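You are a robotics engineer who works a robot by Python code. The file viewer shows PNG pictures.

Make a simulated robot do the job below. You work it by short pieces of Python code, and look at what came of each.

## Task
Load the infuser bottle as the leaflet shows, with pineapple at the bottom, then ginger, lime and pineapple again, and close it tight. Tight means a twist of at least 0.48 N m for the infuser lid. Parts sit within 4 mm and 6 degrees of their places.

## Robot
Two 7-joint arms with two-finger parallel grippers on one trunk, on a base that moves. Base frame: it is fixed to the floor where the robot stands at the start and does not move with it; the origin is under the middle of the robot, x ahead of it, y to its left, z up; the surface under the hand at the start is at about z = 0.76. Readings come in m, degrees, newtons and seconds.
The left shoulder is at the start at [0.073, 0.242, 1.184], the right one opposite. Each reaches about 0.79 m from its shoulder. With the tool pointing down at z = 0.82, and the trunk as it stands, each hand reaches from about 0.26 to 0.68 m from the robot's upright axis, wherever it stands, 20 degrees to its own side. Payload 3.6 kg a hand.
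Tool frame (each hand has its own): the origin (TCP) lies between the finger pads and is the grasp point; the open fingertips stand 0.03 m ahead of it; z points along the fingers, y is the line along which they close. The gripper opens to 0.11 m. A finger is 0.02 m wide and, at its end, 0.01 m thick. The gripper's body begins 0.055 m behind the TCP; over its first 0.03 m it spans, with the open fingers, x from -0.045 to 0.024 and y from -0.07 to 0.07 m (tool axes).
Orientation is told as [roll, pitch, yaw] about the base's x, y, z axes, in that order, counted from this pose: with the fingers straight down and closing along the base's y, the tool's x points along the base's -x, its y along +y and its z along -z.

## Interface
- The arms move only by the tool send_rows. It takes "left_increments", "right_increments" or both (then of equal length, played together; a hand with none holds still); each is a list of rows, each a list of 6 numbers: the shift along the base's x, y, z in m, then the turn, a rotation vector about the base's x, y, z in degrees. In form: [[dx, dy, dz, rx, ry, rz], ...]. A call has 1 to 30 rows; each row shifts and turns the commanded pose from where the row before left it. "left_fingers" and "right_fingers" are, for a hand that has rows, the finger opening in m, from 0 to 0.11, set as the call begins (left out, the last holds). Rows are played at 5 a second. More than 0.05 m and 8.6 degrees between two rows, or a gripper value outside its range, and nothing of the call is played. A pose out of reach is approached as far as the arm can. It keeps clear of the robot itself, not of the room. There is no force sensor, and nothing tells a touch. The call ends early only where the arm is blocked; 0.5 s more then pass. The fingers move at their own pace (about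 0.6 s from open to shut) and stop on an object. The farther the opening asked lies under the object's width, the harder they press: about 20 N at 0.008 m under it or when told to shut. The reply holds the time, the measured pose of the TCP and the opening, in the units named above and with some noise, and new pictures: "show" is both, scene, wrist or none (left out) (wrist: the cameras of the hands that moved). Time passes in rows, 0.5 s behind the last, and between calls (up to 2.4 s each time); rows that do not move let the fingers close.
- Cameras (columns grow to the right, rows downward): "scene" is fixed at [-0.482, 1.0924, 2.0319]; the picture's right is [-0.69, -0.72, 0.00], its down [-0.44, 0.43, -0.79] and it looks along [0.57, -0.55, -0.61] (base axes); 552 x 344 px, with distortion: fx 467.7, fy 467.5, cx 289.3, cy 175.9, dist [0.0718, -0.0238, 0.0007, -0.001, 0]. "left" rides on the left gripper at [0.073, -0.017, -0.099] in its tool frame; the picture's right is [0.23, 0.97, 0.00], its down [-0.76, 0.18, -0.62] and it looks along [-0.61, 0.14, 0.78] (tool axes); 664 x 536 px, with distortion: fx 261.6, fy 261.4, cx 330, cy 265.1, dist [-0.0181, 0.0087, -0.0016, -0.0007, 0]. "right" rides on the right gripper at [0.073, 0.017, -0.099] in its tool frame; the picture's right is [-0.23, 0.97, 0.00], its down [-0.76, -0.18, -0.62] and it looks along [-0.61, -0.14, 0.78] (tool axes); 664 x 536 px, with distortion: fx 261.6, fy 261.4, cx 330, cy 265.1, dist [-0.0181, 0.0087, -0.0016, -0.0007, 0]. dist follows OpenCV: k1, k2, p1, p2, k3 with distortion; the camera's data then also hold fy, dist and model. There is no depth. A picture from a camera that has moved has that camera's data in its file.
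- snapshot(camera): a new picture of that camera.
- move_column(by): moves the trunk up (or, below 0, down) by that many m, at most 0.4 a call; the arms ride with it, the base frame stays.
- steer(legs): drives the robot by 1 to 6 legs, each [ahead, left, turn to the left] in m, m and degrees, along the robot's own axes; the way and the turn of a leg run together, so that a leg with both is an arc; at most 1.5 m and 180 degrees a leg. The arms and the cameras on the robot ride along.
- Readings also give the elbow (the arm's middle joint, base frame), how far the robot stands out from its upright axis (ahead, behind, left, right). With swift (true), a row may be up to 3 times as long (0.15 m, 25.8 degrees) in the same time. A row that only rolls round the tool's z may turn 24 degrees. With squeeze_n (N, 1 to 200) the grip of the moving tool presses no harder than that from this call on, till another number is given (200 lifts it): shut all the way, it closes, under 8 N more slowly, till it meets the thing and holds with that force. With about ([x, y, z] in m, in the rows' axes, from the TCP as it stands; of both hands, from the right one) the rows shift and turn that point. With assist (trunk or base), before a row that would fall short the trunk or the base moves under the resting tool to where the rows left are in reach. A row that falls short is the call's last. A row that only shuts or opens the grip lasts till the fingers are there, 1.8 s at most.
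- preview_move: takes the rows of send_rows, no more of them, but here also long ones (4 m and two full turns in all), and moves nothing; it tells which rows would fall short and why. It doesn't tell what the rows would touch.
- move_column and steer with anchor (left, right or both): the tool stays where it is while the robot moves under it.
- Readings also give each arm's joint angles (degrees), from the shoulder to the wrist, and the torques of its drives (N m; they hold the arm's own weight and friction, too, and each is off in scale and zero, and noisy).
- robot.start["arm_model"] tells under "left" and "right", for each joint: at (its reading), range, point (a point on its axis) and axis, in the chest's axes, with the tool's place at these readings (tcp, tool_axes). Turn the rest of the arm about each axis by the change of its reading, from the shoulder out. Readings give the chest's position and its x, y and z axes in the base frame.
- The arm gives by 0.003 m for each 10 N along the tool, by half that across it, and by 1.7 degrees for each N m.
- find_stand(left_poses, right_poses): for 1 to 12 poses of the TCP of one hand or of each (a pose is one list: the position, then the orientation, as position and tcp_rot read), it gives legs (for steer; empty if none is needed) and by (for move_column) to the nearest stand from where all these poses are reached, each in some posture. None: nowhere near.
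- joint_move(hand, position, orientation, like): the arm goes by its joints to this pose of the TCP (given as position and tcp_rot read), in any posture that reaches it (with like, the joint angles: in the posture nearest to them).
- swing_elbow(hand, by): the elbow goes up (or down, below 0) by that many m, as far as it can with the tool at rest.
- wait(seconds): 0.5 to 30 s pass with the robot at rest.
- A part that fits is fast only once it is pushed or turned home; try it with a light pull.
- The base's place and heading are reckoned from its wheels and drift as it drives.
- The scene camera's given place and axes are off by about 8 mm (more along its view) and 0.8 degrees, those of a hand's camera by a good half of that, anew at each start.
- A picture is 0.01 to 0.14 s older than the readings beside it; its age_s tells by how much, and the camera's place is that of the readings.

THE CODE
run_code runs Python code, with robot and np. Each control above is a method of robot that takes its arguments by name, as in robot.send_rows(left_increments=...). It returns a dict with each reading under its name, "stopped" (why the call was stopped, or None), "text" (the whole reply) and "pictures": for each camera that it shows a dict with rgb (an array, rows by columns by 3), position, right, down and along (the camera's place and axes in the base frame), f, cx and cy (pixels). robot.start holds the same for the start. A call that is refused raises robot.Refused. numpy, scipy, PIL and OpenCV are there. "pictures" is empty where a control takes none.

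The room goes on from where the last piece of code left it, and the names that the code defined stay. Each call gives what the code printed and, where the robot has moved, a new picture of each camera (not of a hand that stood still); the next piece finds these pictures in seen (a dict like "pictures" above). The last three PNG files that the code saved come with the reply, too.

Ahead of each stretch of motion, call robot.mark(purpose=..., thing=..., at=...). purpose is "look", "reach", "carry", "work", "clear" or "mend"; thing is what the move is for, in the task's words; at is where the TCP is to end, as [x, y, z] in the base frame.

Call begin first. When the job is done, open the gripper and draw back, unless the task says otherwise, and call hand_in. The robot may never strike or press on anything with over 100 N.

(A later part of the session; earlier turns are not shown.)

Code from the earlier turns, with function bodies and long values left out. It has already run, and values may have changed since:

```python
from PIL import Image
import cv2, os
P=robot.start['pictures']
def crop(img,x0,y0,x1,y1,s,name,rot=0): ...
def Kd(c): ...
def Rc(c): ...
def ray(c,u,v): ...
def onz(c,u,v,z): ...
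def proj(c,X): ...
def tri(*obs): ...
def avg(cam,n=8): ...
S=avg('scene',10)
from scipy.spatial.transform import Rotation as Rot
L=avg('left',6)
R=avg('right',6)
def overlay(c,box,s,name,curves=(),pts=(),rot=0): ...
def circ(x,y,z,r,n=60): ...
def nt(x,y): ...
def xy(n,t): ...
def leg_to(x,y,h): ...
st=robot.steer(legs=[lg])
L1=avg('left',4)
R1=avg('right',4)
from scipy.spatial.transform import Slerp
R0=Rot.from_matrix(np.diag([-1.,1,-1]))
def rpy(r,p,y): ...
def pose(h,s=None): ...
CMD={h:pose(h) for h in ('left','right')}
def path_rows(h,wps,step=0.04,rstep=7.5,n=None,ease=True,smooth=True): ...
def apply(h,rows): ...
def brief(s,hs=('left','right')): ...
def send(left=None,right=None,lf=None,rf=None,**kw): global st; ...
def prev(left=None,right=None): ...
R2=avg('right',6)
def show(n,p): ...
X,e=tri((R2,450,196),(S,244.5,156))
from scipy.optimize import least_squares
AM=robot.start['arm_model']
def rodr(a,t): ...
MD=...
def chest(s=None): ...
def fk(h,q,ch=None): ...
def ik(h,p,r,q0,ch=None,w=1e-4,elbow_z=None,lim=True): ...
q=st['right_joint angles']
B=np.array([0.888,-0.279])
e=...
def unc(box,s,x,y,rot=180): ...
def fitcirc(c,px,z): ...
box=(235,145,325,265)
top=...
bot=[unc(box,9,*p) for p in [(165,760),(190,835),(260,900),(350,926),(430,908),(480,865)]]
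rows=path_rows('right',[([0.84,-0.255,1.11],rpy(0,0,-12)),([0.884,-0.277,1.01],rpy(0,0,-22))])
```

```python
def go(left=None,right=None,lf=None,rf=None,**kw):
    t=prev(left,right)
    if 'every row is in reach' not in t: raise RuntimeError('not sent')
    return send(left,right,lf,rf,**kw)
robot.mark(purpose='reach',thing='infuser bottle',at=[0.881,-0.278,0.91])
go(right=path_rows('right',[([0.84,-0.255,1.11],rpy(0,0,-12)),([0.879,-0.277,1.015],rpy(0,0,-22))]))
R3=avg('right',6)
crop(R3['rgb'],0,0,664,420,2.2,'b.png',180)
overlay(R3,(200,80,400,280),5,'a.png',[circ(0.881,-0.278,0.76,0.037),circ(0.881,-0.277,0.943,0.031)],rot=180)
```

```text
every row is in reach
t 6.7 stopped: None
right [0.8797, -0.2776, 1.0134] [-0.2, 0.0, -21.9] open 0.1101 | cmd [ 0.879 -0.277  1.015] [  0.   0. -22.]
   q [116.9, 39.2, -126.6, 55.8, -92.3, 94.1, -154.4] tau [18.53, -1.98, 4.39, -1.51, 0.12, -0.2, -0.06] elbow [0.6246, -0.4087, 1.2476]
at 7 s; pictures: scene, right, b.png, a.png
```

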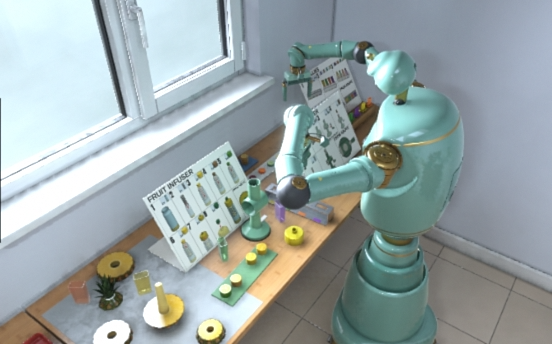

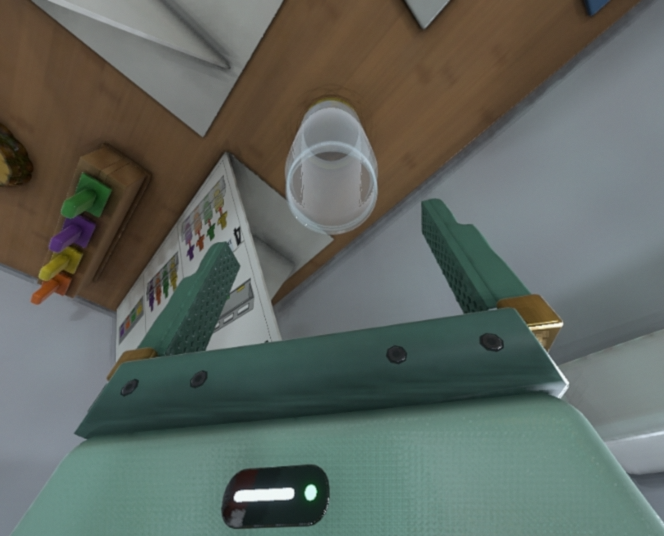

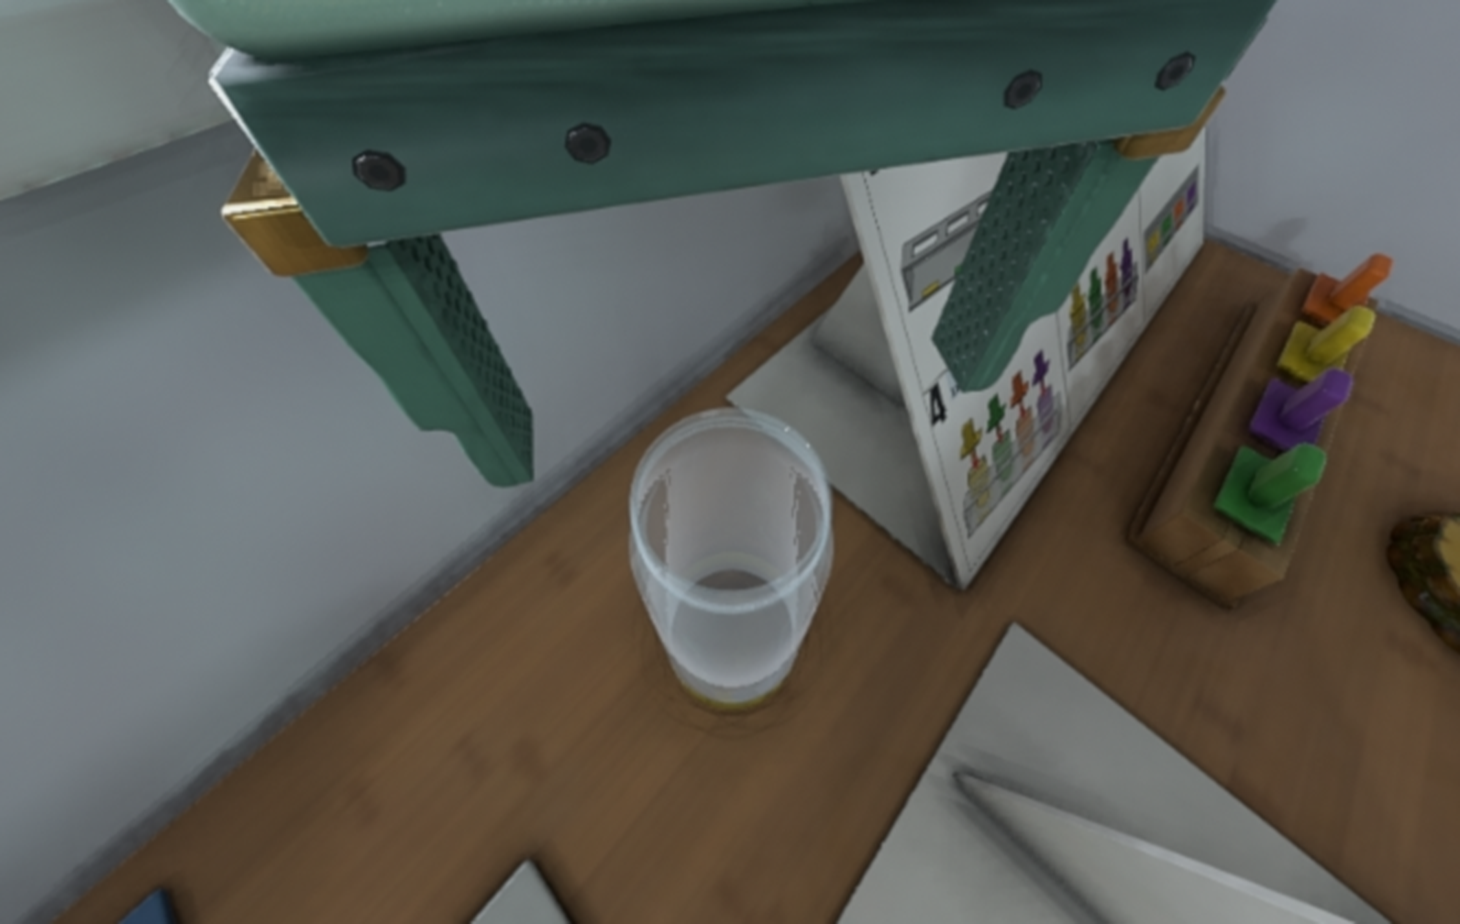

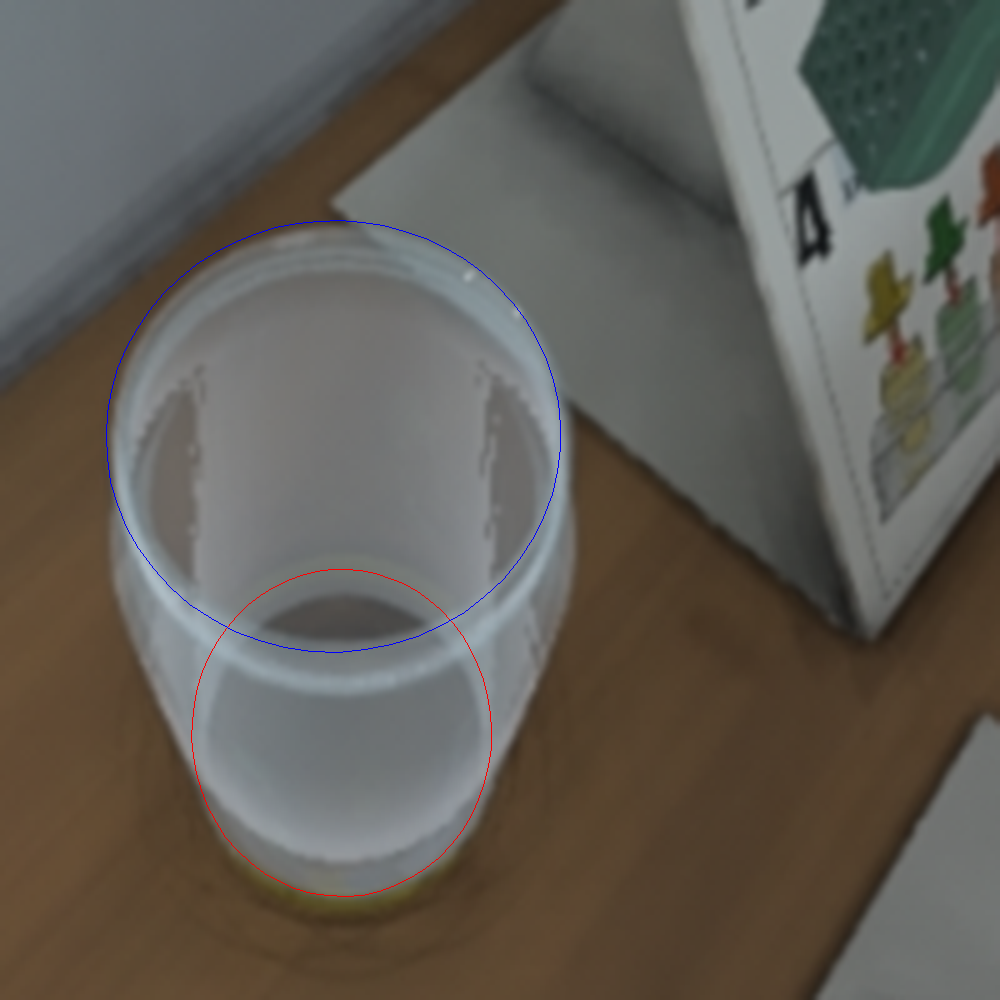

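```python
def circ_res(c,px,cen,r,nrm=None):
    """pixel distances from px to the projected circle"""
    a=np.linspace(0,2*np.pi,361)
    if nrm is None: e1,e2=np.array([1.,0,0]),np.array([0,1.,0])
    else:
        nrm=np.array(nrm)/np.linalg.norm(nrm); e1=np.cross([0,1.,0],nrm);e1/=np.linalg.norm(e1);e2=np.cross(nrm,e1)
    C=proj(c,np.array(cen)+r*(np.outer(np.cos(a),e1)+np.outer(np.sin(a),e2)))
    m=C.mean(0); out=[]
    for p in np.array(px):
        d=np.linalg.norm(C-p,axis=1); i=min(max(d.argmin(),1),359)
        t=C[i+1]-C[i-1]; t/=np.linalg.norm(t); n_=np.array([t[1],-t[0]])
        if n_@(C[i]-m)<0: n_=-n_
        out.append((p-C[i])@n_)
    return np.array(out)
def fit3(obs,x0):
    s=least_squares(lambda a:np.concatenate([circ_res(c,px,a[:3],a[3]) for c,px in obs]),x0,x_scale=0.001,diff_step=1e-4)
    return s.x,np.sqrt(np.mean(s.fun**2))
b3=(200,80,400,280)
top3=[unc(b3,5,*p) for p in [(112,440),(135,345),(200,270),(290,230),(345,226),(430,245),(510,300),(557,380),(568,450),(540,555),(470,625),(340,660),(220,625),(140,545)]]
print(fit3([(R2,top),(R3,top3)],[0.881,-0.278,0.94,0.031]))
for z in (0.93,0.94,0.95): print(z,fitcirc(R3,top3,z))
bot3=[unc(b3,5,*p) for p in [(230,860),(280,900),(340,915),(400,902),(455,860)]]
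print(fitcirc(R3,bot3,0.76))
# table height from corners seen twice
print(tri((R2,207,130),(R3,203,136.5)),tri((R2,217,149),(R3,226,152)),tri((R2,356,171),(R3,424,29)))
# fingertips in tool frame
def tool_pose(s,h): p,r=pose(h,s); return p,(r*R0).as_matrix()
p,Rm=tool_pose(st,'right')
tips=np.array([[x,y,0.03] for y in (0.055,-0.055) for x in (0.01,-0.01)])
print(proj(R3,p+tips@Rm.T))
overlay(R3,(180,180,480,300),4,'a.png',pts=list(p+tips@Rm.T))
```

```text
(array([ 0.8773, -0.2755,  0.9496,  0.0299]), np.float64(0.3690875087045115))
0.93 (array([ 0.8844, -0.2804,  0.0334]), np.float64(0.0004901731753526872))
0.94 (array([ 0.8808, -0.2779,  0.0316]), np.float64(0.0004632701495418043))
0.95 (array([ 0.8772, -0.2754,  0.0297]), np.float64(0.00043636712371602354))
(array([ 0.8781, -0.2762,  0.0372]), np.float64(5.488022260136116e-05))
(array([ 0.7915, -0.4066,  0.7669]), [0.0007599444905513624, 0.0007599444905513574]) (array([ 0.8198, -0.3938,  0.775 ]), [0.0007692698333052702, 0.0007692698333051663]) (array([ 0.8531, -0.1482,  0.7738]), [0.0007769238582377031, 0.0007769238582377709])
[[431.1878 187.7414]
 [430.9312 221.4592]
 [232.8422 230.0791]
 [247.5115 257.4239]]
at 7 s; pictures: a.png
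```

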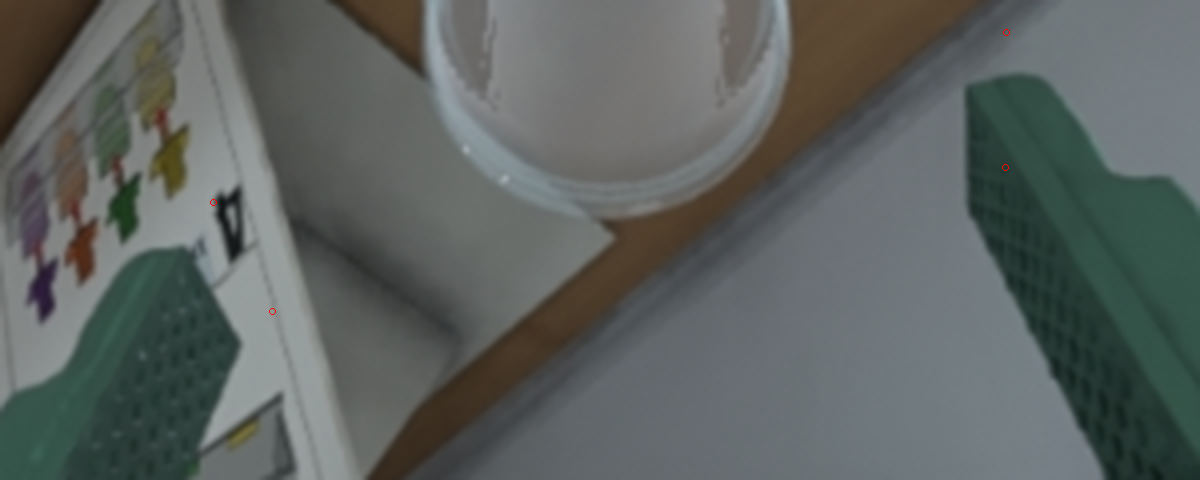

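```python
def avg(cam,n=8):
    ims=[];cs=[];tp=[]
    for i in range(n):
        r=robot.snapshot(camera=cam); c=r['pictures'][cam]; ims.append(c['rgb'].astype(float)); cs.append(c)
        if cam!='scene' and cam+'_position' in r: tp.append(tool_pose(r,cam))
    c=dict(c); c['rgb']=np.clip(np.mean(ims,0).round(),0,255).astype(np.uint8); c['hand']=cam
    c['position']=np.mean([k['position'] for k in cs],0)
    M=Rot.from_matrix([Rc(k) for k in cs]).mean().as_matrix(); c['right'],c['down'],c['along']=M.T
    c['spread']=np.std([k['position'] for k in cs],0)
    if tp: c['tp']=np.mean([a for a,b in tp],0); c['tR']=Rot.from_matrix([b for a,b in tp]).mean().as_matrix()
    return c
R3=avg('right',10); L3=avg('left',10)
print(R3['spread'],R3.get('tp'))
r=robot.snapshot(camera='right'); print(r.keys())
for c in (R3,L3):
    if 'tp' in c: print((c['position']-c['tp'])@c['tR'],'\n',c['tR'].T@Rc(c))
crop(R3['rgb'],400,185,470,255,12,'a.png')
crop(R3['rgb'],190,225,260,295,12,'b.png')
im=Image.new('RGB',(1680,840))
im.paste(Image.fromarray(L['rgb'][170:240,180:250]).resize((840,840),Image.LANCZOS),(0,0))
im.paste(Image.fromarray(L['rgb'][210:280,390:460]).resize((840,840),Image.LANCZOS),(840,0)); im.save('c.png')
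```

```text
[0. 0. 0.] None
dict_keys(['stopped', 'text', 'taken', 'pictures'])
at 7 s; pictures: a.png, b.png, c.png
```

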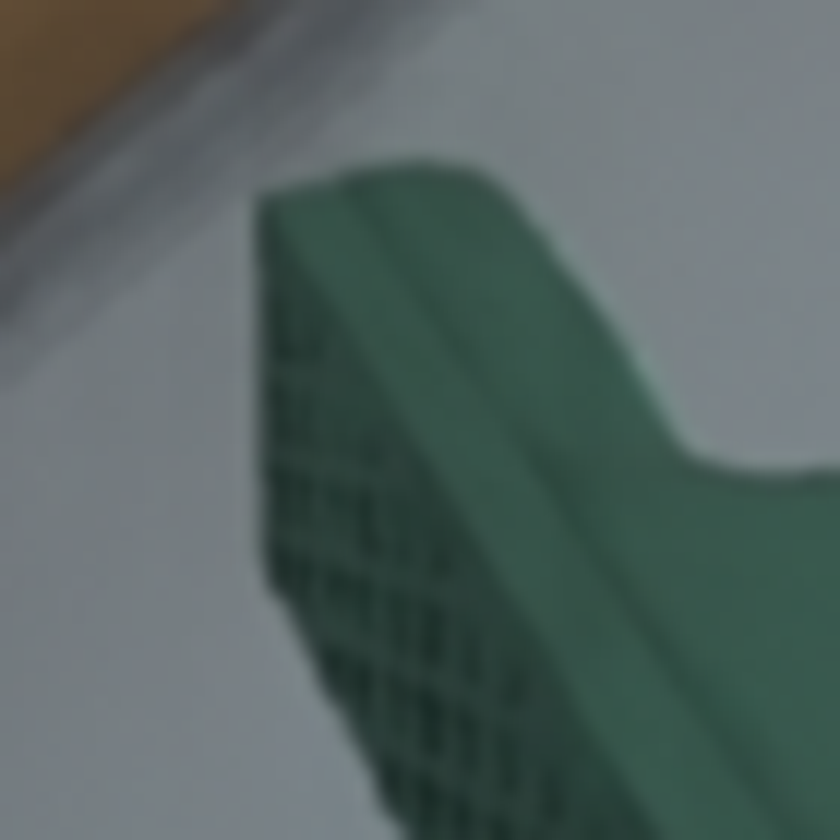

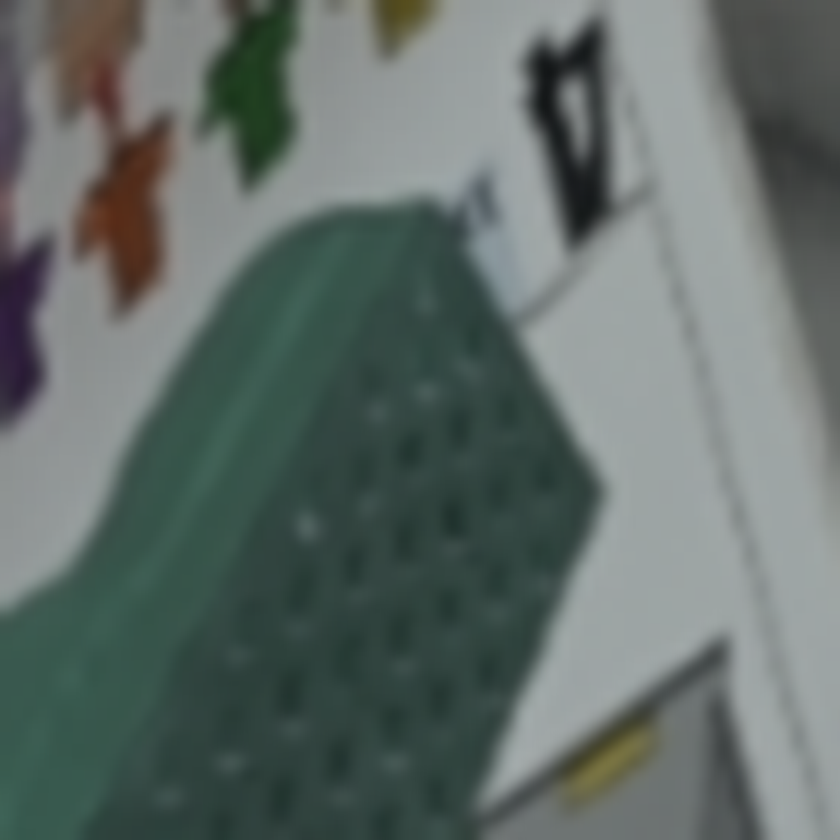

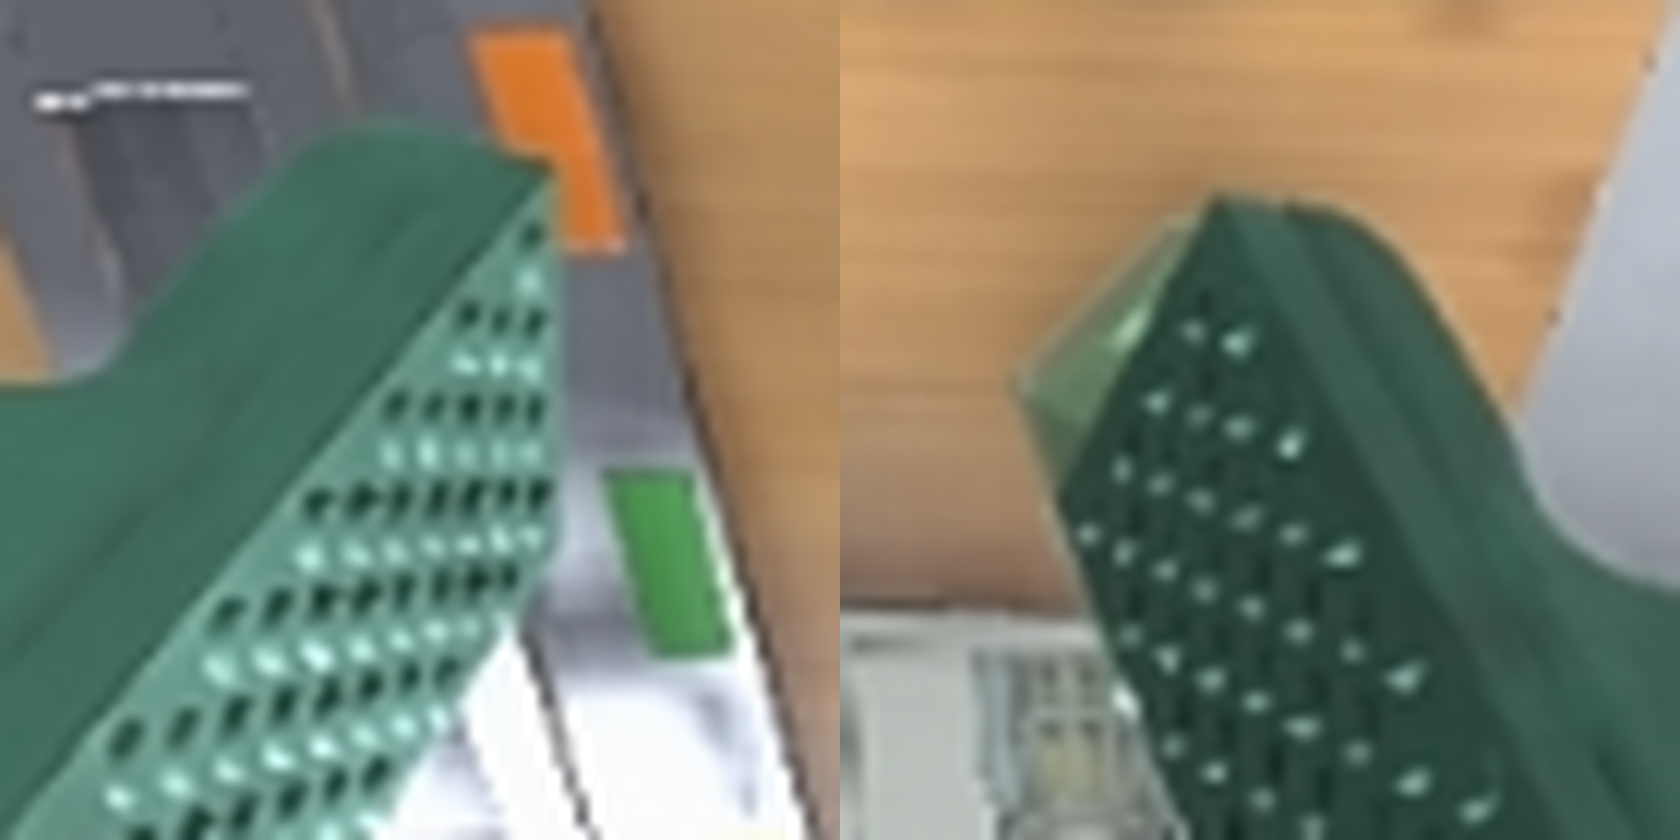

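```python
p,Rm=tool_pose(st,'right'); print((R3['position']-p)@Rm,'\n',Rm.T@Rc(R3))
p,Rm=tool_pose(st,'left'); print((L3['position']-p)@Rm,'\n',Rm.T@Rc(L3))
NOM={}
for h in ('left','right'):
    c=robot.start['pictures'][h]; p,Rm=tool_pose(robot.start,h)
    NOM[h]=((c['position']-p)@Rm,Rot.from_matrix(Rm.T@Rc(c)).as_matrix()); print(h,NOM[h])
for c,h in ((L,'left'),(L1,'left'),(R,'right'),(R1,'right'),(R2,'right')): c['hand']=h
print(L['position'],P['left']['position'],R['position'],P['right']['position'])
```

```text
[ 0.0726  0.0163 -0.0989] 
 [[-0.227  -0.7613 -0.6073]
 [ 0.9739 -0.1783 -0.1406]
 [-0.0013 -0.6234  0.7819]]
[ 0.0715 -0.0172 -0.0976] 
 [[ 0.2268 -0.7612 -0.6076]
 [ 0.9739  0.1777  0.1409]
 [ 0.0008 -0.6237  0.7816]]
left (array([ 0.0724, -0.0164, -0.0986]), array([[ 0.2262, -0.7613, -0.6076],
       [ 0.9741,  0.1772,  0.1407],
       [ 0.0006, -0.6237,  0.7817]]))
right (array([ 0.0733,  0.0172, -0.0991]), array([[-0.2273, -0.7598, -0.6092],
       [ 0.9738, -0.1767, -0.143 ],
       [ 0.001 , -0.6257,  0.7801]]))
[0.262  0.2236 1.1986] [0.262  0.2236 1.1986] [ 0.3278 -0.0769  1.1843] [ 0.3278 -0.0769  1.1843]
at 7 s; pictures: none, as the robot has not moved
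```

```python
NT={'left':np.array([0.0725,-0.0168,-0.0987]),'right':np.array([0.0727,0.0168,-0.0989])}
def nomR(h):
    s=1 if h=='left' else -1
    return Rot.from_matrix(np.array([[0.2268*s,-0.7610,-0.6078],[0.9739,0.1775*s,0.1413*s],[0,-0.624,0.7814]])).as_matrix()
CAL={'left':np.zeros(6),'right':np.zeros(6)}
def cor(c,cal=None):
    if 'hand' not in c or c['hand']=='scene': return c
    k=CAL[c['hand']] if cal is None else cal
    d=dict(c); M=Rc(c); d['position']=np.array(c['position'])+M@k[:3]
    M2=M@Rot.from_rotvec(k[3:]).as_matrix(); d['right'],d['down'],d['along']=M2.T; d['hand']='scene'; return d
def toolcam(h,cal=None):
    M=nomR(h); c=dict(P[h]); c.update(position=NT[h],right=M[:,0],down=M[:,1],along=M[:,2],hand=h); return cor(c,cal)
TIPS={'right':([[0.0095,0.055,0.03],[-0.0095,0.055,0.03],[0.0095,-0.055,0.03],[-0.0095,-0.055,0.03]],[(420.9,200.9),(421.3,232.0),(225.75,240.9),(240.1,265.3)]),
      'left':([[0.0095,-0.055,0.03],[-0.0095,-0.055,0.03],[0.0095,0.055,0.03],[-0.0095,0.055,0.03]],[(225.75,182.8),(226.2,214.9),(420.75,225.5),(407.7,250.75)])}
for h in TIPS:
    X,u=TIPS[h]
    s=least_squares(lambda k:(proj(toolcam(h,np.r_[k,0,0,0]),X)-u).ravel(),np.zeros(3),x_scale=1e-3); print(h,s.x,nomR(h)@s.x,s.fun.round(1)); CAL[h][:3]=s.x
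# planar rectified matching
def rectify(c,O,e1,e2,w,hh,res):
    u,v=np.meshgrid(np.arange(0,w,res),np.arange(0,hh,res))
    X=O+u[...,None]*e1+v[...,None]*e2; sh=X.shape[:2]; X=X.reshape(-1,3)
    Y=(X-c['position'])@Rc(c); K,d=Kd(c); z=np.maximum(Y[:,2],1e-3); x=Y[:,0]/z;y=Y[:,1]/z; r2=x*x+y*y
    g=1+d[0]*r2+d[1]*r2**2; xd=x*g+2*d[2]*x*y+d[3]*(r2+2*x*x); yd=y*g+d[2]*(r2+2*y*y)+2*d[3]*x*y
    mx=(K[0,0]*xd+K[0,2]).reshape(sh).astype(np.float32); my=(K[1,1]*yd+K[1,2]).reshape(sh).astype(np.float32)
    return cv2.remap(c['rgb'],mx,my,cv2.INTER_CUBIC),mx,my
def gmask(h):
    m=np.ones((536,664),np.uint8)*255
    poly=[(0,536),(0,470),(65,430),(95,350),(140,335),(205,235),(240,235),(250,270),(225,335),(445,305),(412,235),(412,192),(445,190),(490,230),(515,285),(555,285),(575,380),(664,480),(664,536)] if h=='right' else \
         [(0,536),(0,380),(30,310),(70,255),(120,245),(165,195),(215,172),(238,180),(238,225),(205,272),(425,300),(398,250),(410,218),(440,220),(480,265),(510,315),(545,335),(565,395),(664,490),(664,536)]
    cv2.fillPoly(m,[np.array(poly,np.int32)],0); return m
sift=cv2.SIFT_create(contrastThreshold=0.01)
asift=cv2.AffineFeature_create(sift)
FE={}
def feats(name,c):
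    if name not in FE:
        g=cv2.createCLAHE(2.0,(6,6)).apply(cv2.cvtColor(c['rgb'],cv2.COLOR_RGB2GRAY))
        k,d=asift.detectAndCompute(g,gmask(c['hand'])); FE[name]=(np.array([q.pt for q in k]),d)
    return FE[name]
def match(n1,c1,n2,c2,tol=0.006):
    k1,d1=feats(n1,c1);k2,d2=feats(n2,c2)
    m=cv2.FlannBasedMatcher(dict(algorithm=1,trees=4),dict(checks=48)).knnMatch(d1,d2,2); out=[];seen_=set()
    a,b=cor(c1),cor(c2)
    for x,y in m:
        if x.distance<0.75*y.distance:
            u1,u2=k1[x.queryIdx],k2[x.trainIdx]; key=tuple((u1/3).astype(int))
            if key in seen_: continue
            X,e=tri((a,*u1),(b,*u2))
            if e[0]<tol and 0.7<X[2]<1.1: out.append((u1,u2,X,e[0])); seen_.add(key)
    return out
V={'R':R,'R1':R1,'R2':R2,'R3':R3,'L':L,'L1':L1}
MT={}
for a,b in [('R1','R2'),('R2','R3'),('R1','R3'),('R','R1'),('L','L1'),('L','R'),('L1','R1')]:
    MT[a,b]=match(a,V[a],b,V[b]); print(a,b,len(MT[a,b]),np.median([m[3] for m in MT[a,b]]) if MT[a,b] else None)
```

```text
right [ 0.0045 -0.0058 -0.0014] [0.0042 0.0056 0.0025] [-0.2 -0.2 -0.  -0.6  0.1  0.2  0.1  0.7]
left [ 0.0029  0.0036 -0.0026] [-0.0006  0.0031 -0.0043] [-0.   0.2  0.   0.1  0.1 -0.5 -0.1  0.2]
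R1 R2 844 0.00032953426954779406
R2 R3 195 0.0009877318900590598
R1 R3 12 0.0009740184833818167
R R1 563 0.0017405552860442796
L L1 732 0.0013667665066920847
L R 319 0.0008266429330828288
L1 R1 178 0.0011495516753802061
at 7 s; pictures: none, as the robot has not moved
```

```python
def camrays(c,px):
    K,d=Kd(c); p=cv2.undistortPointsIter(np.array(px,float).reshape(-1,1,2),K,d,None,None,(3,50,1e-9))[:,0]
    r=np.c_[p,np.ones(len(p))]; return r/np.linalg.norm(r,axis=1)[:,None]
EP={'R':0,'L':0,'R1':1,'R2':1,'R3':1,'L1':1}   # base-pose epoch of each view
def bundle(pairs,maxn=150,verbose=True):
    names=sorted({n for p in pairs for n in p}); eps=sorted({EP[n] for n in names}-{REF}); rng=np.random.default_rng(0)
    D=[]
    for a,b in pairs:
        m=MT[a,b]
        if len(m)<8: continue
        idx=rng.permutation(len(m))[:maxn]
        D.append((a,b,camrays(V[a],[m[i][0] for i in idx]),camrays(V[b],[m[i][1] for i in idx])))
    def unpack(x):
        cal={'left':x[:6],'right':x[6:12]}; dr={e:x[12+3*i:15+3*i] for i,e in enumerate(eps)}; dr[REF]=np.zeros(3)
        o=12+3*len(eps); cams={}
        for i,n in enumerate(names):
            c=V[n]; k=cal[c['hand']]+x[o+6*i:o+6*i+6]; M=Rot.from_matrix(Rc(c)).as_matrix(); p=c['position']+M@k[:3]; M=M@Rot.from_rotvec(k[3:]).as_matrix()
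            d=dr[EP[n]]; Z=Rot.from_rotvec([0,0,d[2]]).as_matrix(); cams[n]=(Z@p+[d[0],d[1],0],Z@M)
        return cal,dr,cams,o
    def f(x):
        cal,dr,cams,o=unpack(x); out=[]
        for a,b,ra,rb in D:
            pa,Ma=cams[a];pb,Mb=cams[b]; A=ra@Ma.T;B=rb@Mb.T; t=pb-pa; t=t/np.linalg.norm(t)
            na=np.cross(t,A);nb=np.cross(t,B)
            e=np.sum(na*B,1)/np.sqrt(np.sum(na**2,1)+np.sum(nb**2,1))*261.6/0.5
            out.append(np.sign(e)*np.sqrt(np.log1p(e**2)))
        for h in TIPS:
            out.append(((proj(toolcam(h,cal[h]),TIPS[h][0])-TIPS[h][1])/0.6).ravel())
            out.append(cal[h]/np.r_[[0.005]*3,[0.008]*3])
        for e in eps: out.append(dr[e]/[0.01,0.01,0.015])
        out.append((x[o:].reshape(-1,6)/np.r_[[0.0004]*3,[0.0012]*3]).ravel())
        return np.concatenate(out)
    x0=np.r_[CAL['left'],CAL['right'],np.zeros(3*len(eps)+6*len(names))]
    s=least_squares(f,x0,x_scale=1e-3)
    cal,dr,cams,o=unpack(s.x); sd=np.sqrt(np.diag(np.linalg.inv(s.jac.T@s.jac)))
    if verbose:
        for i,h in enumerate(('left','right')): print(h,'dt mm',(cal[h][:3]*1e3).round(1),'dr deg',np.degrees(cal[h][3:]).round(2),'sd',(sd[6*i:6*i+3]*1e3).round(1),np.degrees(sd[6*i+3:6*i+6]).round(2))
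        print('drift',{e:(d[:2].round(4),np.degrees(d[2]).round(2)) for e,d in dr.items()},'rms',np.sqrt(np.mean(s.fun**2)))
    return cal,dr,cams
REF=1
cal,dr,cams=bundle(list(MT))
CAL.update({k:v.copy() for k,v in cal.items()})
print(fit3([(cor(R2),top),(cor(R3),top3)],[0.881,-0.278,0.94,0.031]))
print(tri((cor(R2),207,130),(cor(R3),203,136.5)),tri((cor(R2),217,149),(cor(R3),226,152)),tri((cor(R2),356,171),(cor(R3),424,29)))
for pr in [('L','L1'),('R','R1'),('R2','R3'),('R1','R2')]:
    zs=[]
    for u1,u2,X,e in MT[pr]:
        cs=[]
        for n in pr:
            d=dict(V[n]); d['position']=cams[n][0]; d['right'],d['down'],d['along']=cams[n][1].T; cs.append(d)
        X,e=tri((cs[0],*u1),(cs[1],*u2))
        if e[0]<0.0007 and 0.74<X[2]<0.8: zs.append(X[2])
    print(pr,np.histogram(zs,np.arange(0.74,0.801,0.004))[0])
```

```text
left dt mm [ 3.6  3.9 -2.5] dr deg [ 0.1  -0.25 -0.07] sd [0.4 0.5 0.4] [0.16 0.14 0.08]
right dt mm [ 3.7 -6.3 -1.5] dr deg [-0.24  0.28 -0.01] sd [0.4 0.3 0.4] [0.11 0.13 0.09]
drift {0: (array([ 0.0007, -0.0023]), np.float64(0.61)), 1: (array([0., 0.]), np.float64(0.0))} rms 0.8818058564557596
(array([ 0.8789, -0.2712,  0.9382,  0.0314]), np.float64(0.40178950302778166))
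(array([ 0.7905, -0.4052,  0.7531]), [0.000689084248592835, 0.0006890842485927572]) (array([ 0.8196, -0.3924,  0.7606]), [0.0007165652661299878, 0.0007165652661301663]) (array([ 0.8523, -0.1404,  0.7639]), [0.00019899511400092091, 0.00019899511400093086])
('L', 'L1') [24 26 37 36 23 16 21 23 20 13 13 10  9  7  3]
('R', 'R1') [ 1  0  0  5 17 10  3  4  8  9  8 11  4  6  7]
('R2', 'R3') [0 0 1 0 4 2 6 2 2 1 4 5 4 6 3]
('R1', 'R2') [0 0 0 0 3 0 1 0 0 0 0 0 0 0 0]
at 7 s; pictures: none, as the robot has not moved
```

```python
Z6=[[0.]*6]
go(right=path_rows('right',[([0.879,-0.2715,0.975],None),([0.879,-0.2715,0.905],rpy(0,0,-22))],step=0.035))
send(right=Z6,rf=0.0)
R4=avg('right',4)
crop(R4['rgb'],100,50,560,420,2.5,'b.png',180)
```

```text
every row is in reach
t 8.1 stopped: None
right [0.8794, -0.271, 0.9039] [-0.3, 0.1, -21.9] open 0.1101 | cmd [ 0.879  -0.2715  0.905 ] [  0.   0. -22.]
   q [102.8, 37.4, -123.0, 52.0, -90.9, 81.8, -149.6] tau [18.75, -0.19, 4.51, -1.33, 0.11, -0.19, -0.08] elbow [0.6343, -0.3902, 1.19]
t 9.2 stopped: None
right [0.8807, -0.2716, 0.9057] [-0.2, 0.1, -21.9] open 0.0706 | cmd [ 0.879  -0.2715  0.905 ] [  0.   0. -22.]
   q [102.8, 37.5, -122.9, 51.9, -90.8, 81.8, -149.7] tau [17.94, -0.05, 3.59, -1.25, 0.11, 0.06, -0.14] elbow [0.6346, -0.3923, 1.1865]
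at 9 s; pictures: scene, right, b.png
```

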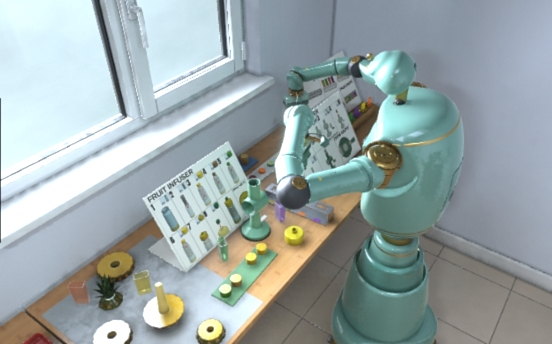

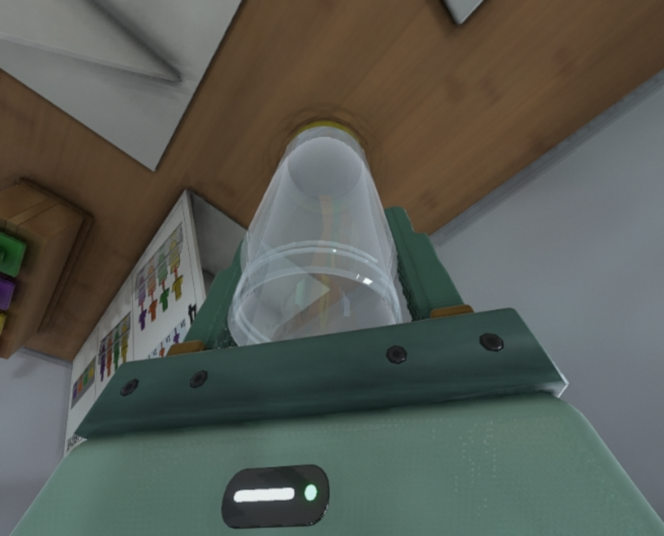

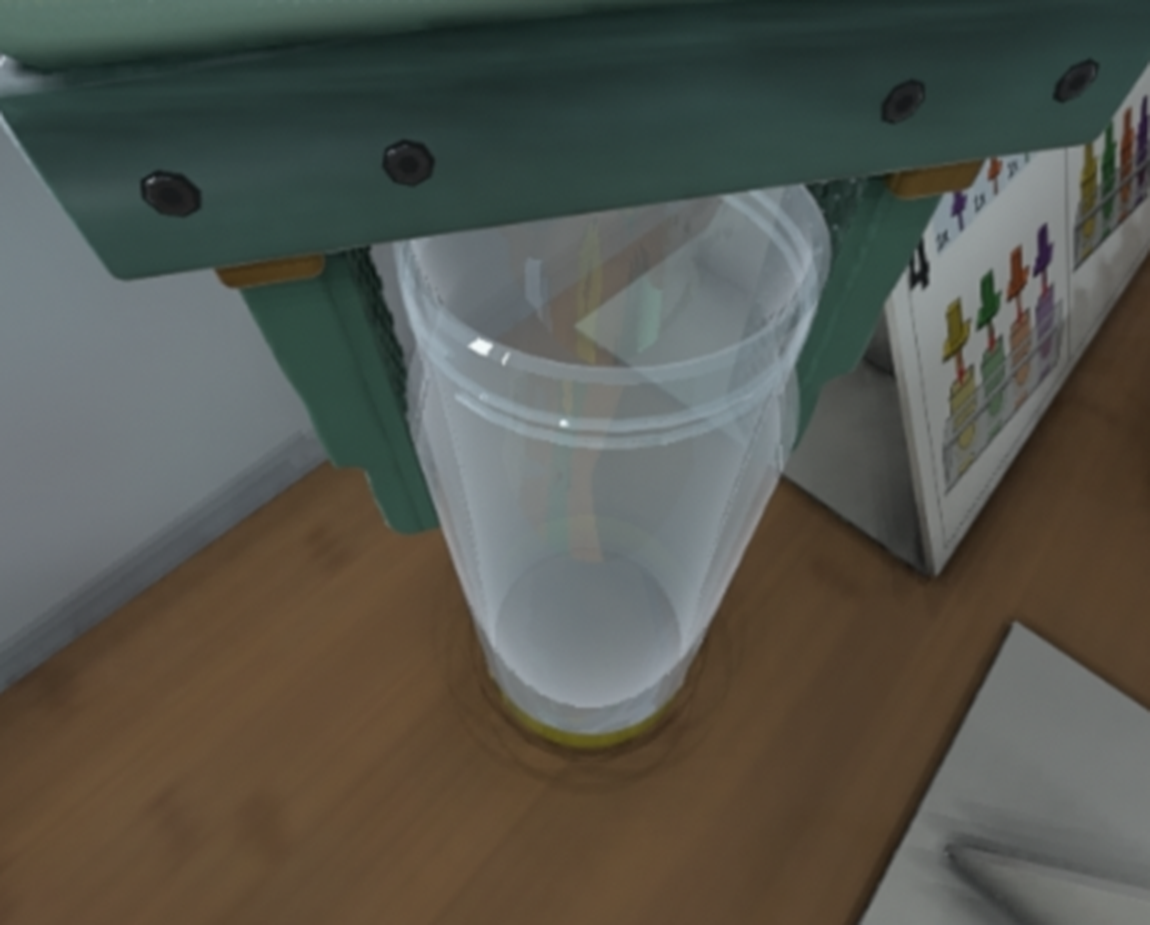

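```python
V['R4']=R4;EP['R4']=1
c=cor(R1);l=cor(L1)
show('drum base',onz(c,246,27,.76)); show('drum top',onz(c,222,15,.84))
show('gr leaf BL',onz(c,364,89,.76));show('gr leaf BR',onz(c,56,102,.76))
show('rack R edge',onz(c,400,198,.76));show('rack R edge',onz(c,412,0,.76));show('rack front',onz(l,178,0,.76));show('rack frontL',onz(l,251,28,.76))
show('table edge',onz(l,280,10,.76));show('table edge',onz(l,660,247,.76))
robot.mark(purpose='carry',thing='infuser bottle',at=[0.425,-0.09,0.905])
w=[([0.877,-0.2715,0.99],None),(np.r_[xy(0.775,-0.415),1.15],rpy(0,0,-22)),(np.r_[xy(0.70,-0.375),1.212],rpy(0,0,-18)),(np.r_[xy(0.615,-0.31),1.21],rpy(0,0,-12)),([0.588,-0.11,1.15],rpy(0,0,-5))]
rows=path_rows('right',w,step=0.04)
pp=CMD['right'][0]+np.cumsum(np.array(rows)[:,:3],0)
print(np.array([np.r_[nt(*a[:2]),a[2]-0.147] for a in pp]).round(3))
prev(right=rows)
```

```text
drum base [ 0.48   -0.1846  0.76  ] nt [ 0.4359 -0.2728]
drum top [ 0.4773 -0.1873  0.84  ] nt [ 0.4328 -0.275 ]
gr leaf BL [ 0.5162 -0.0302  0.76  ] nt [ 0.501  -0.1281]
gr leaf BR [ 0.6027 -0.4443  0.76  ] nt [ 0.5068 -0.5511]
rack R edge [0.6575 0.0693 0.76  ] nt [ 0.6586 -0.0574]
rack R edge [0.4246 0.0031 0.76  ] nt [ 0.4174 -0.078 ]
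rack front [ 0.3846 -0.0131  0.76  ] nt [ 0.375  -0.0862]
rack frontL [0.3558 0.0687 0.76  ] nt [ 0.3624 -0.0005]
table edge [0.32   0.0905 0.76  ] nt [0.3314 0.0277]
table edge [0.1712 0.8931 0.76  ] nt [0.3385 0.844 ]
[[ 0.811 -0.434  0.78 ]
 [ 0.81  -0.434  0.819]
 [ 0.808 -0.434  0.857]
 [ 0.804 -0.431  0.898]
 [ 0.796 -0.427  0.939]
 [ 0.785 -0.421  0.976]
 [ 0.773 -0.414  1.007]
 [ 0.749 -0.402  1.038]
 [ 0.717 -0.385  1.061]
 [ 0.686 -0.366  1.065]
 [ 0.653 -0.343  1.064]
 [ 0.623 -0.318  1.063]
 [ 0.599 -0.292  1.058]
 [ 0.579 -0.264  1.041]
 [ 0.562 -0.234  1.016]
 [ 0.556 -0.22   1.003]]
every row is in reach
at 9 s; pictures: scene
```

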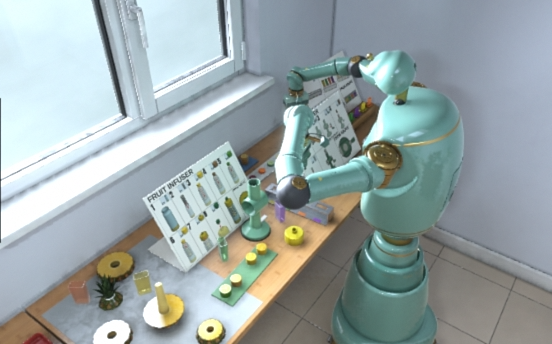

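```python
go(right=rows)
R5=avg('right',4);V['R5']=R5;EP['R5']=1
def chest_at(x,y,h):
    cp,cR=chest(robot.start); x0,y0,h0=robot.start['robot x, y, heading']
    Z=Rot.from_euler('z',h-h0,degrees=True).as_matrix()
    return Z@(cp-[x0,y0,0])+[x,y,0],Z@cR
W=xy(0.41,-0.165);print(W)
def track(h,poses,q0,ch,lim=False,n=6):
    q=np.array(q0,float); p0,Rm,_=fk(h,q,ch); r0=Rot.from_matrix(Rm)*R0.inv()
    for name,p,r in poses:
        sl=Slerp([0,1],Rot.concatenate([r0,r]))
        for a in np.linspace(0,1,n+1)[1:]:
            q,e,er=ik(h,p0+(np.array(p)-p0)*a,sl(a),q,ch,lim=lim)
        pts=fk(h,q,ch)[2]; print(h,name,q.round(0),round(e,4),round(er,1),'elbow',pts[3].round(2),'wrist',pts[5].round(2)); p0,r0=np.array(p),r
    return q
for stand in [(0.0,0.0,0),(0.02,0.05,0)]:
    ch=chest_at(*stand); print(stand)
    track('right',[('put',[*W,0.905],rpy(0,0,-20)),('basket',[0.5,-0.35,0.9],rpy(0,0,-20)),('over',[*W,1.1],rpy(0,0,-20)),('in',[*W,0.95],rpy(0,0,-20)),('back',[W[0]-0.08,W[1]-0.12,1.0],rpy(0,-30,20)),('hold',[*W,0.83],rpy(0,-72,40))],st['right_joint angles'],ch)
    track('left',[('p1',[0.435,0.342,0.795],rpy(0,0,11)),('over',[*W,0.98],rpy(0,0,0)),('lime',[0.375,0.555,0.795],rpy(0,0,11)),('lid',[0.4,0.207,0.8],rpy(0,0,11)),('lid on',[*W,0.95],rpy(0,0,0)),('turn',[*W,0.95],rpy(0,0,-90))],st['left_joint angles'],ch)
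```

```text
every row is in reach
t 12.8 stopped: None
right [0.5893, -0.1103, 1.1498] [-0.3, 0.1, -5.1] open 0.0001 | cmd [ 0.588 -0.11   1.15 ] [ 0.  0. -5.]
   q [137.4, 35.2, -106.1, 112.7, -90.7, 103.8, -113.1] tau [12.72, -0.27, 5.81, -2.21, 0.32, -0.18, -0.11] elbow [0.5829, -0.3948, 1.3482]
[ 0.434  -0.0837]
(0.0, 0.0, 0)
right put [ 107.   23. -117.  107. -110.   77. -100.] 0.0 0.0 elbow [ 0.37 -0.34  1.21] wrist [ 0.43 -0.08  1.1 ]
right basket [ 112.   53. -127.   94. -104.   75. -145.] 0.0 0.0 elbow [ 0.27 -0.48  1.21] wrist [ 0.5  -0.35  1.09]
right over [ 130.   25. -108.  105.  -92.   95. -116.] 0.0 0.0 elbow [ 0.33 -0.35  1.33] wrist [ 0.43 -0.08  1.29]
right in [ 113.   23. -116.  109. -105.   80. -102.] 0.0 0.0 elbow [ 0.36 -0.34  1.25] wrist [ 0.43 -0.08  1.14]
right back [ 135.   60. -135.  154. -145.   71. -119.] 0.0 0.0 elbow [ 0.22 -0.5   1.27] wrist [ 0.26 -0.24  1.16]
right hold [  74.   41. -125.  115. -245.   59.  -77.] 0.0 0.0 elbow [ 0.29 -0.43  1.06] wrist [ 0.3  -0.2   0.89]
left p1 [ 67.  62. -87. 102.  94. -82.  78.] 0.0 0.0 elbow [0.22 0.5  1.1 ] wrist [0.44 0.34 0.99]
left over [  96.   -2.  -90.   83.  123. -109.  121.] 0.0 0.0 elbow [0.38 0.2  1.17] wrist [ 0.43 -0.08  1.17]
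left lime [ 67.  82. -93.  86. 106. -66.  34.] 0.0 0.0 elbow [0.13 0.55 1.15] wrist [0.38 0.55 0.99]
left lid [ 73.  48. -97. 113.  90. -88. 106.] 0.0 0.0 elbow [0.28 0.45 1.08] wrist [0.4  0.21 0.99]
left lid on [  93.   -2.  -92.   83.  119. -106.  119.] 0.0 0.0 elbow [0.38 0.2  1.16] wrist [ 0.43 -0.08  1.14]
left turn [  83.   -3.  -80.   83.  115. -122.   35.] 0.0 0.0 elbow [0.37 0.2  1.11] wrist [ 0.43 -0.08  1.14]
(0.02, 0.05, 0)
right put [ 109.   32. -119.  115. -114.   77. -100.] 0.0 0.0 elbow [ 0.37 -0.34  1.22] wrist [ 0.43 -0.08  1.1 ]
right basket [ 115.   61. -130.   95. -105.   75. -151.] 0.0 0.0 elbow [ 0.26 -0.45  1.21] wrist [ 0.5  -0.35  1.09]
right over [ 133.   35. -110.  114.  -93.   96. -117.] 0.0 0.0 elbow [ 0.32 -0.35  1.33] wrist [ 0.43 -0.08  1.29]
right in [ 115.   33. -118.  117. -108.   80. -103.] 0.0 0.0 elbow [ 0.36 -0.34  1.25] wrist [ 0.43 -0.08  1.14]
right back [ 138.   83. -137.  157. -143.   77. -142.] 0.0 0.0 elbow [ 0.15 -0.5   1.2 ] wrist [ 0.26 -0.24  1.16]
right hold [  70.   52. -124.  118. -253.   53.  -73.] 0.0 0.0 elbow [ 0.27 -0.42  1.07] wrist [ 0.3  -0.2   0.89]
left p1 [ 66.  59. -88. 108.  90. -86.  89.] 0.0 0.0 elbow [0.25 0.54 1.09] wrist [0.44 0.34 0.99]
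left over [  95.  -11.  -89.   76.  122. -111.  124.] 0.0 0.0 elbow [0.39 0.2  1.17] wrist [ 0.43 -0.08  1.17]
left lime [ 66.  85. -93.  99.  98. -65.  47.] 0.0 0.0 elbow [0.14 0.6  1.15] wrist [0.38 0.55 0.99]
left lid [ 72.  41. -97. 115.  89. -92. 117.] 0.0 0.0 elbow [0.32 0.47 1.07] wrist [0.4  0.21 0.99]
left lid on [  92.  -11.  -90.   76.  118. -109.  122.] 0.0 0.0 elbow [0.39 0.2  1.15] wrist [ 0.43 -0.08  1.14]
left turn [  81.  -12.  -79.   76.  113. -124.   38.] 0.0 0.0 elbow [0.38 0.2  1.1 ] wrist [ 0.43 -0.08  1.14]
at 13 s; pictures: scene, right
```

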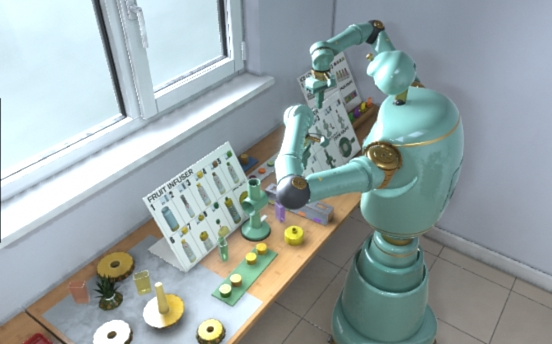

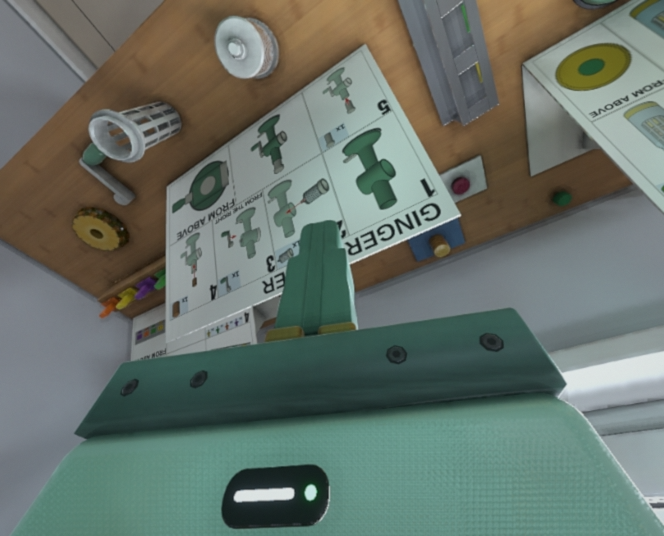

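```python
S2=avg('scene',8);L2=avg('left',4)
crop(S2['rgb'],230,60,380,200,7,'a.png')
crop(R5['rgb'],80,200,480,380,3.5,'b.png',180)
crop(L2['rgb'],0,80,260,400,3,'c.png',180)
print(proj(S2,[[0.879,-0.271,0.94],[0.879,-0.271,0.76]]),proj(cor(R5),[[0.879,-0.271,0.94],[0.879,-0.271,0.76]]),proj(cor(L2),[[0.879,-0.271,0.94],[0.879,-0.271,0.76]]))
print(st['text'])
```

```text
[[298.2152 106.9263]
 [297.7855 139.159 ]] [[295.2672 331.1695]
 [303.0708 270.1591]] [[-254.6254  253.407 ]
 [ -49.3306  195.4365]]
clock: 12.8
left_position: [0.3811, 0.2086, 1.1]
left_tcp_rot: [-0.1, 0.0, 22.7]
left_opening: 0.1102
left_joint angles: [112.9, 62.6, -81.1, 135.4, 154.0, -124.6, 118.9]
left_joint torques: [10.16, -1.4, 5.01, -2.78, -0.09, 0.14, -0.08]
left_elbow: [0.1887, 0.4143, 1.232]
right_position: [0.5893, -0.1103, 1.1498]
right_tcp_rot: [-0.3, 0.1, -5.1]
right_opening: 0.0001
right_joint angles: [137.4, 35.2, -106.1, 112.7, -90.7, 103.8, -113.1]
right_joint torques: [12.72, -0.27, 5.81, -2.21, 0.32, -0.18, -0.11]
right_elbow: [0.5829, -0.3948, 1.3482]
right joints allow a turn about the tool's z of: [280.0, -50.0]
trunk travel left (down, up): [-0.3, 0.463]
robot x, y, heading: [0.1685, -0.1435, 22.6]
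stands out: [0.462, 0.321, 0.569, 0.466]
chest position: [0.2164, -0.1208, 1.1858]
chest axes: [[0.9129, 0.3801, -0.1487], [-0.3844, 0.9232, 0.0], [0.1373, 0.0572, 0.9889]]
at 13 s; pictures: a.png, b.png, c.png
```

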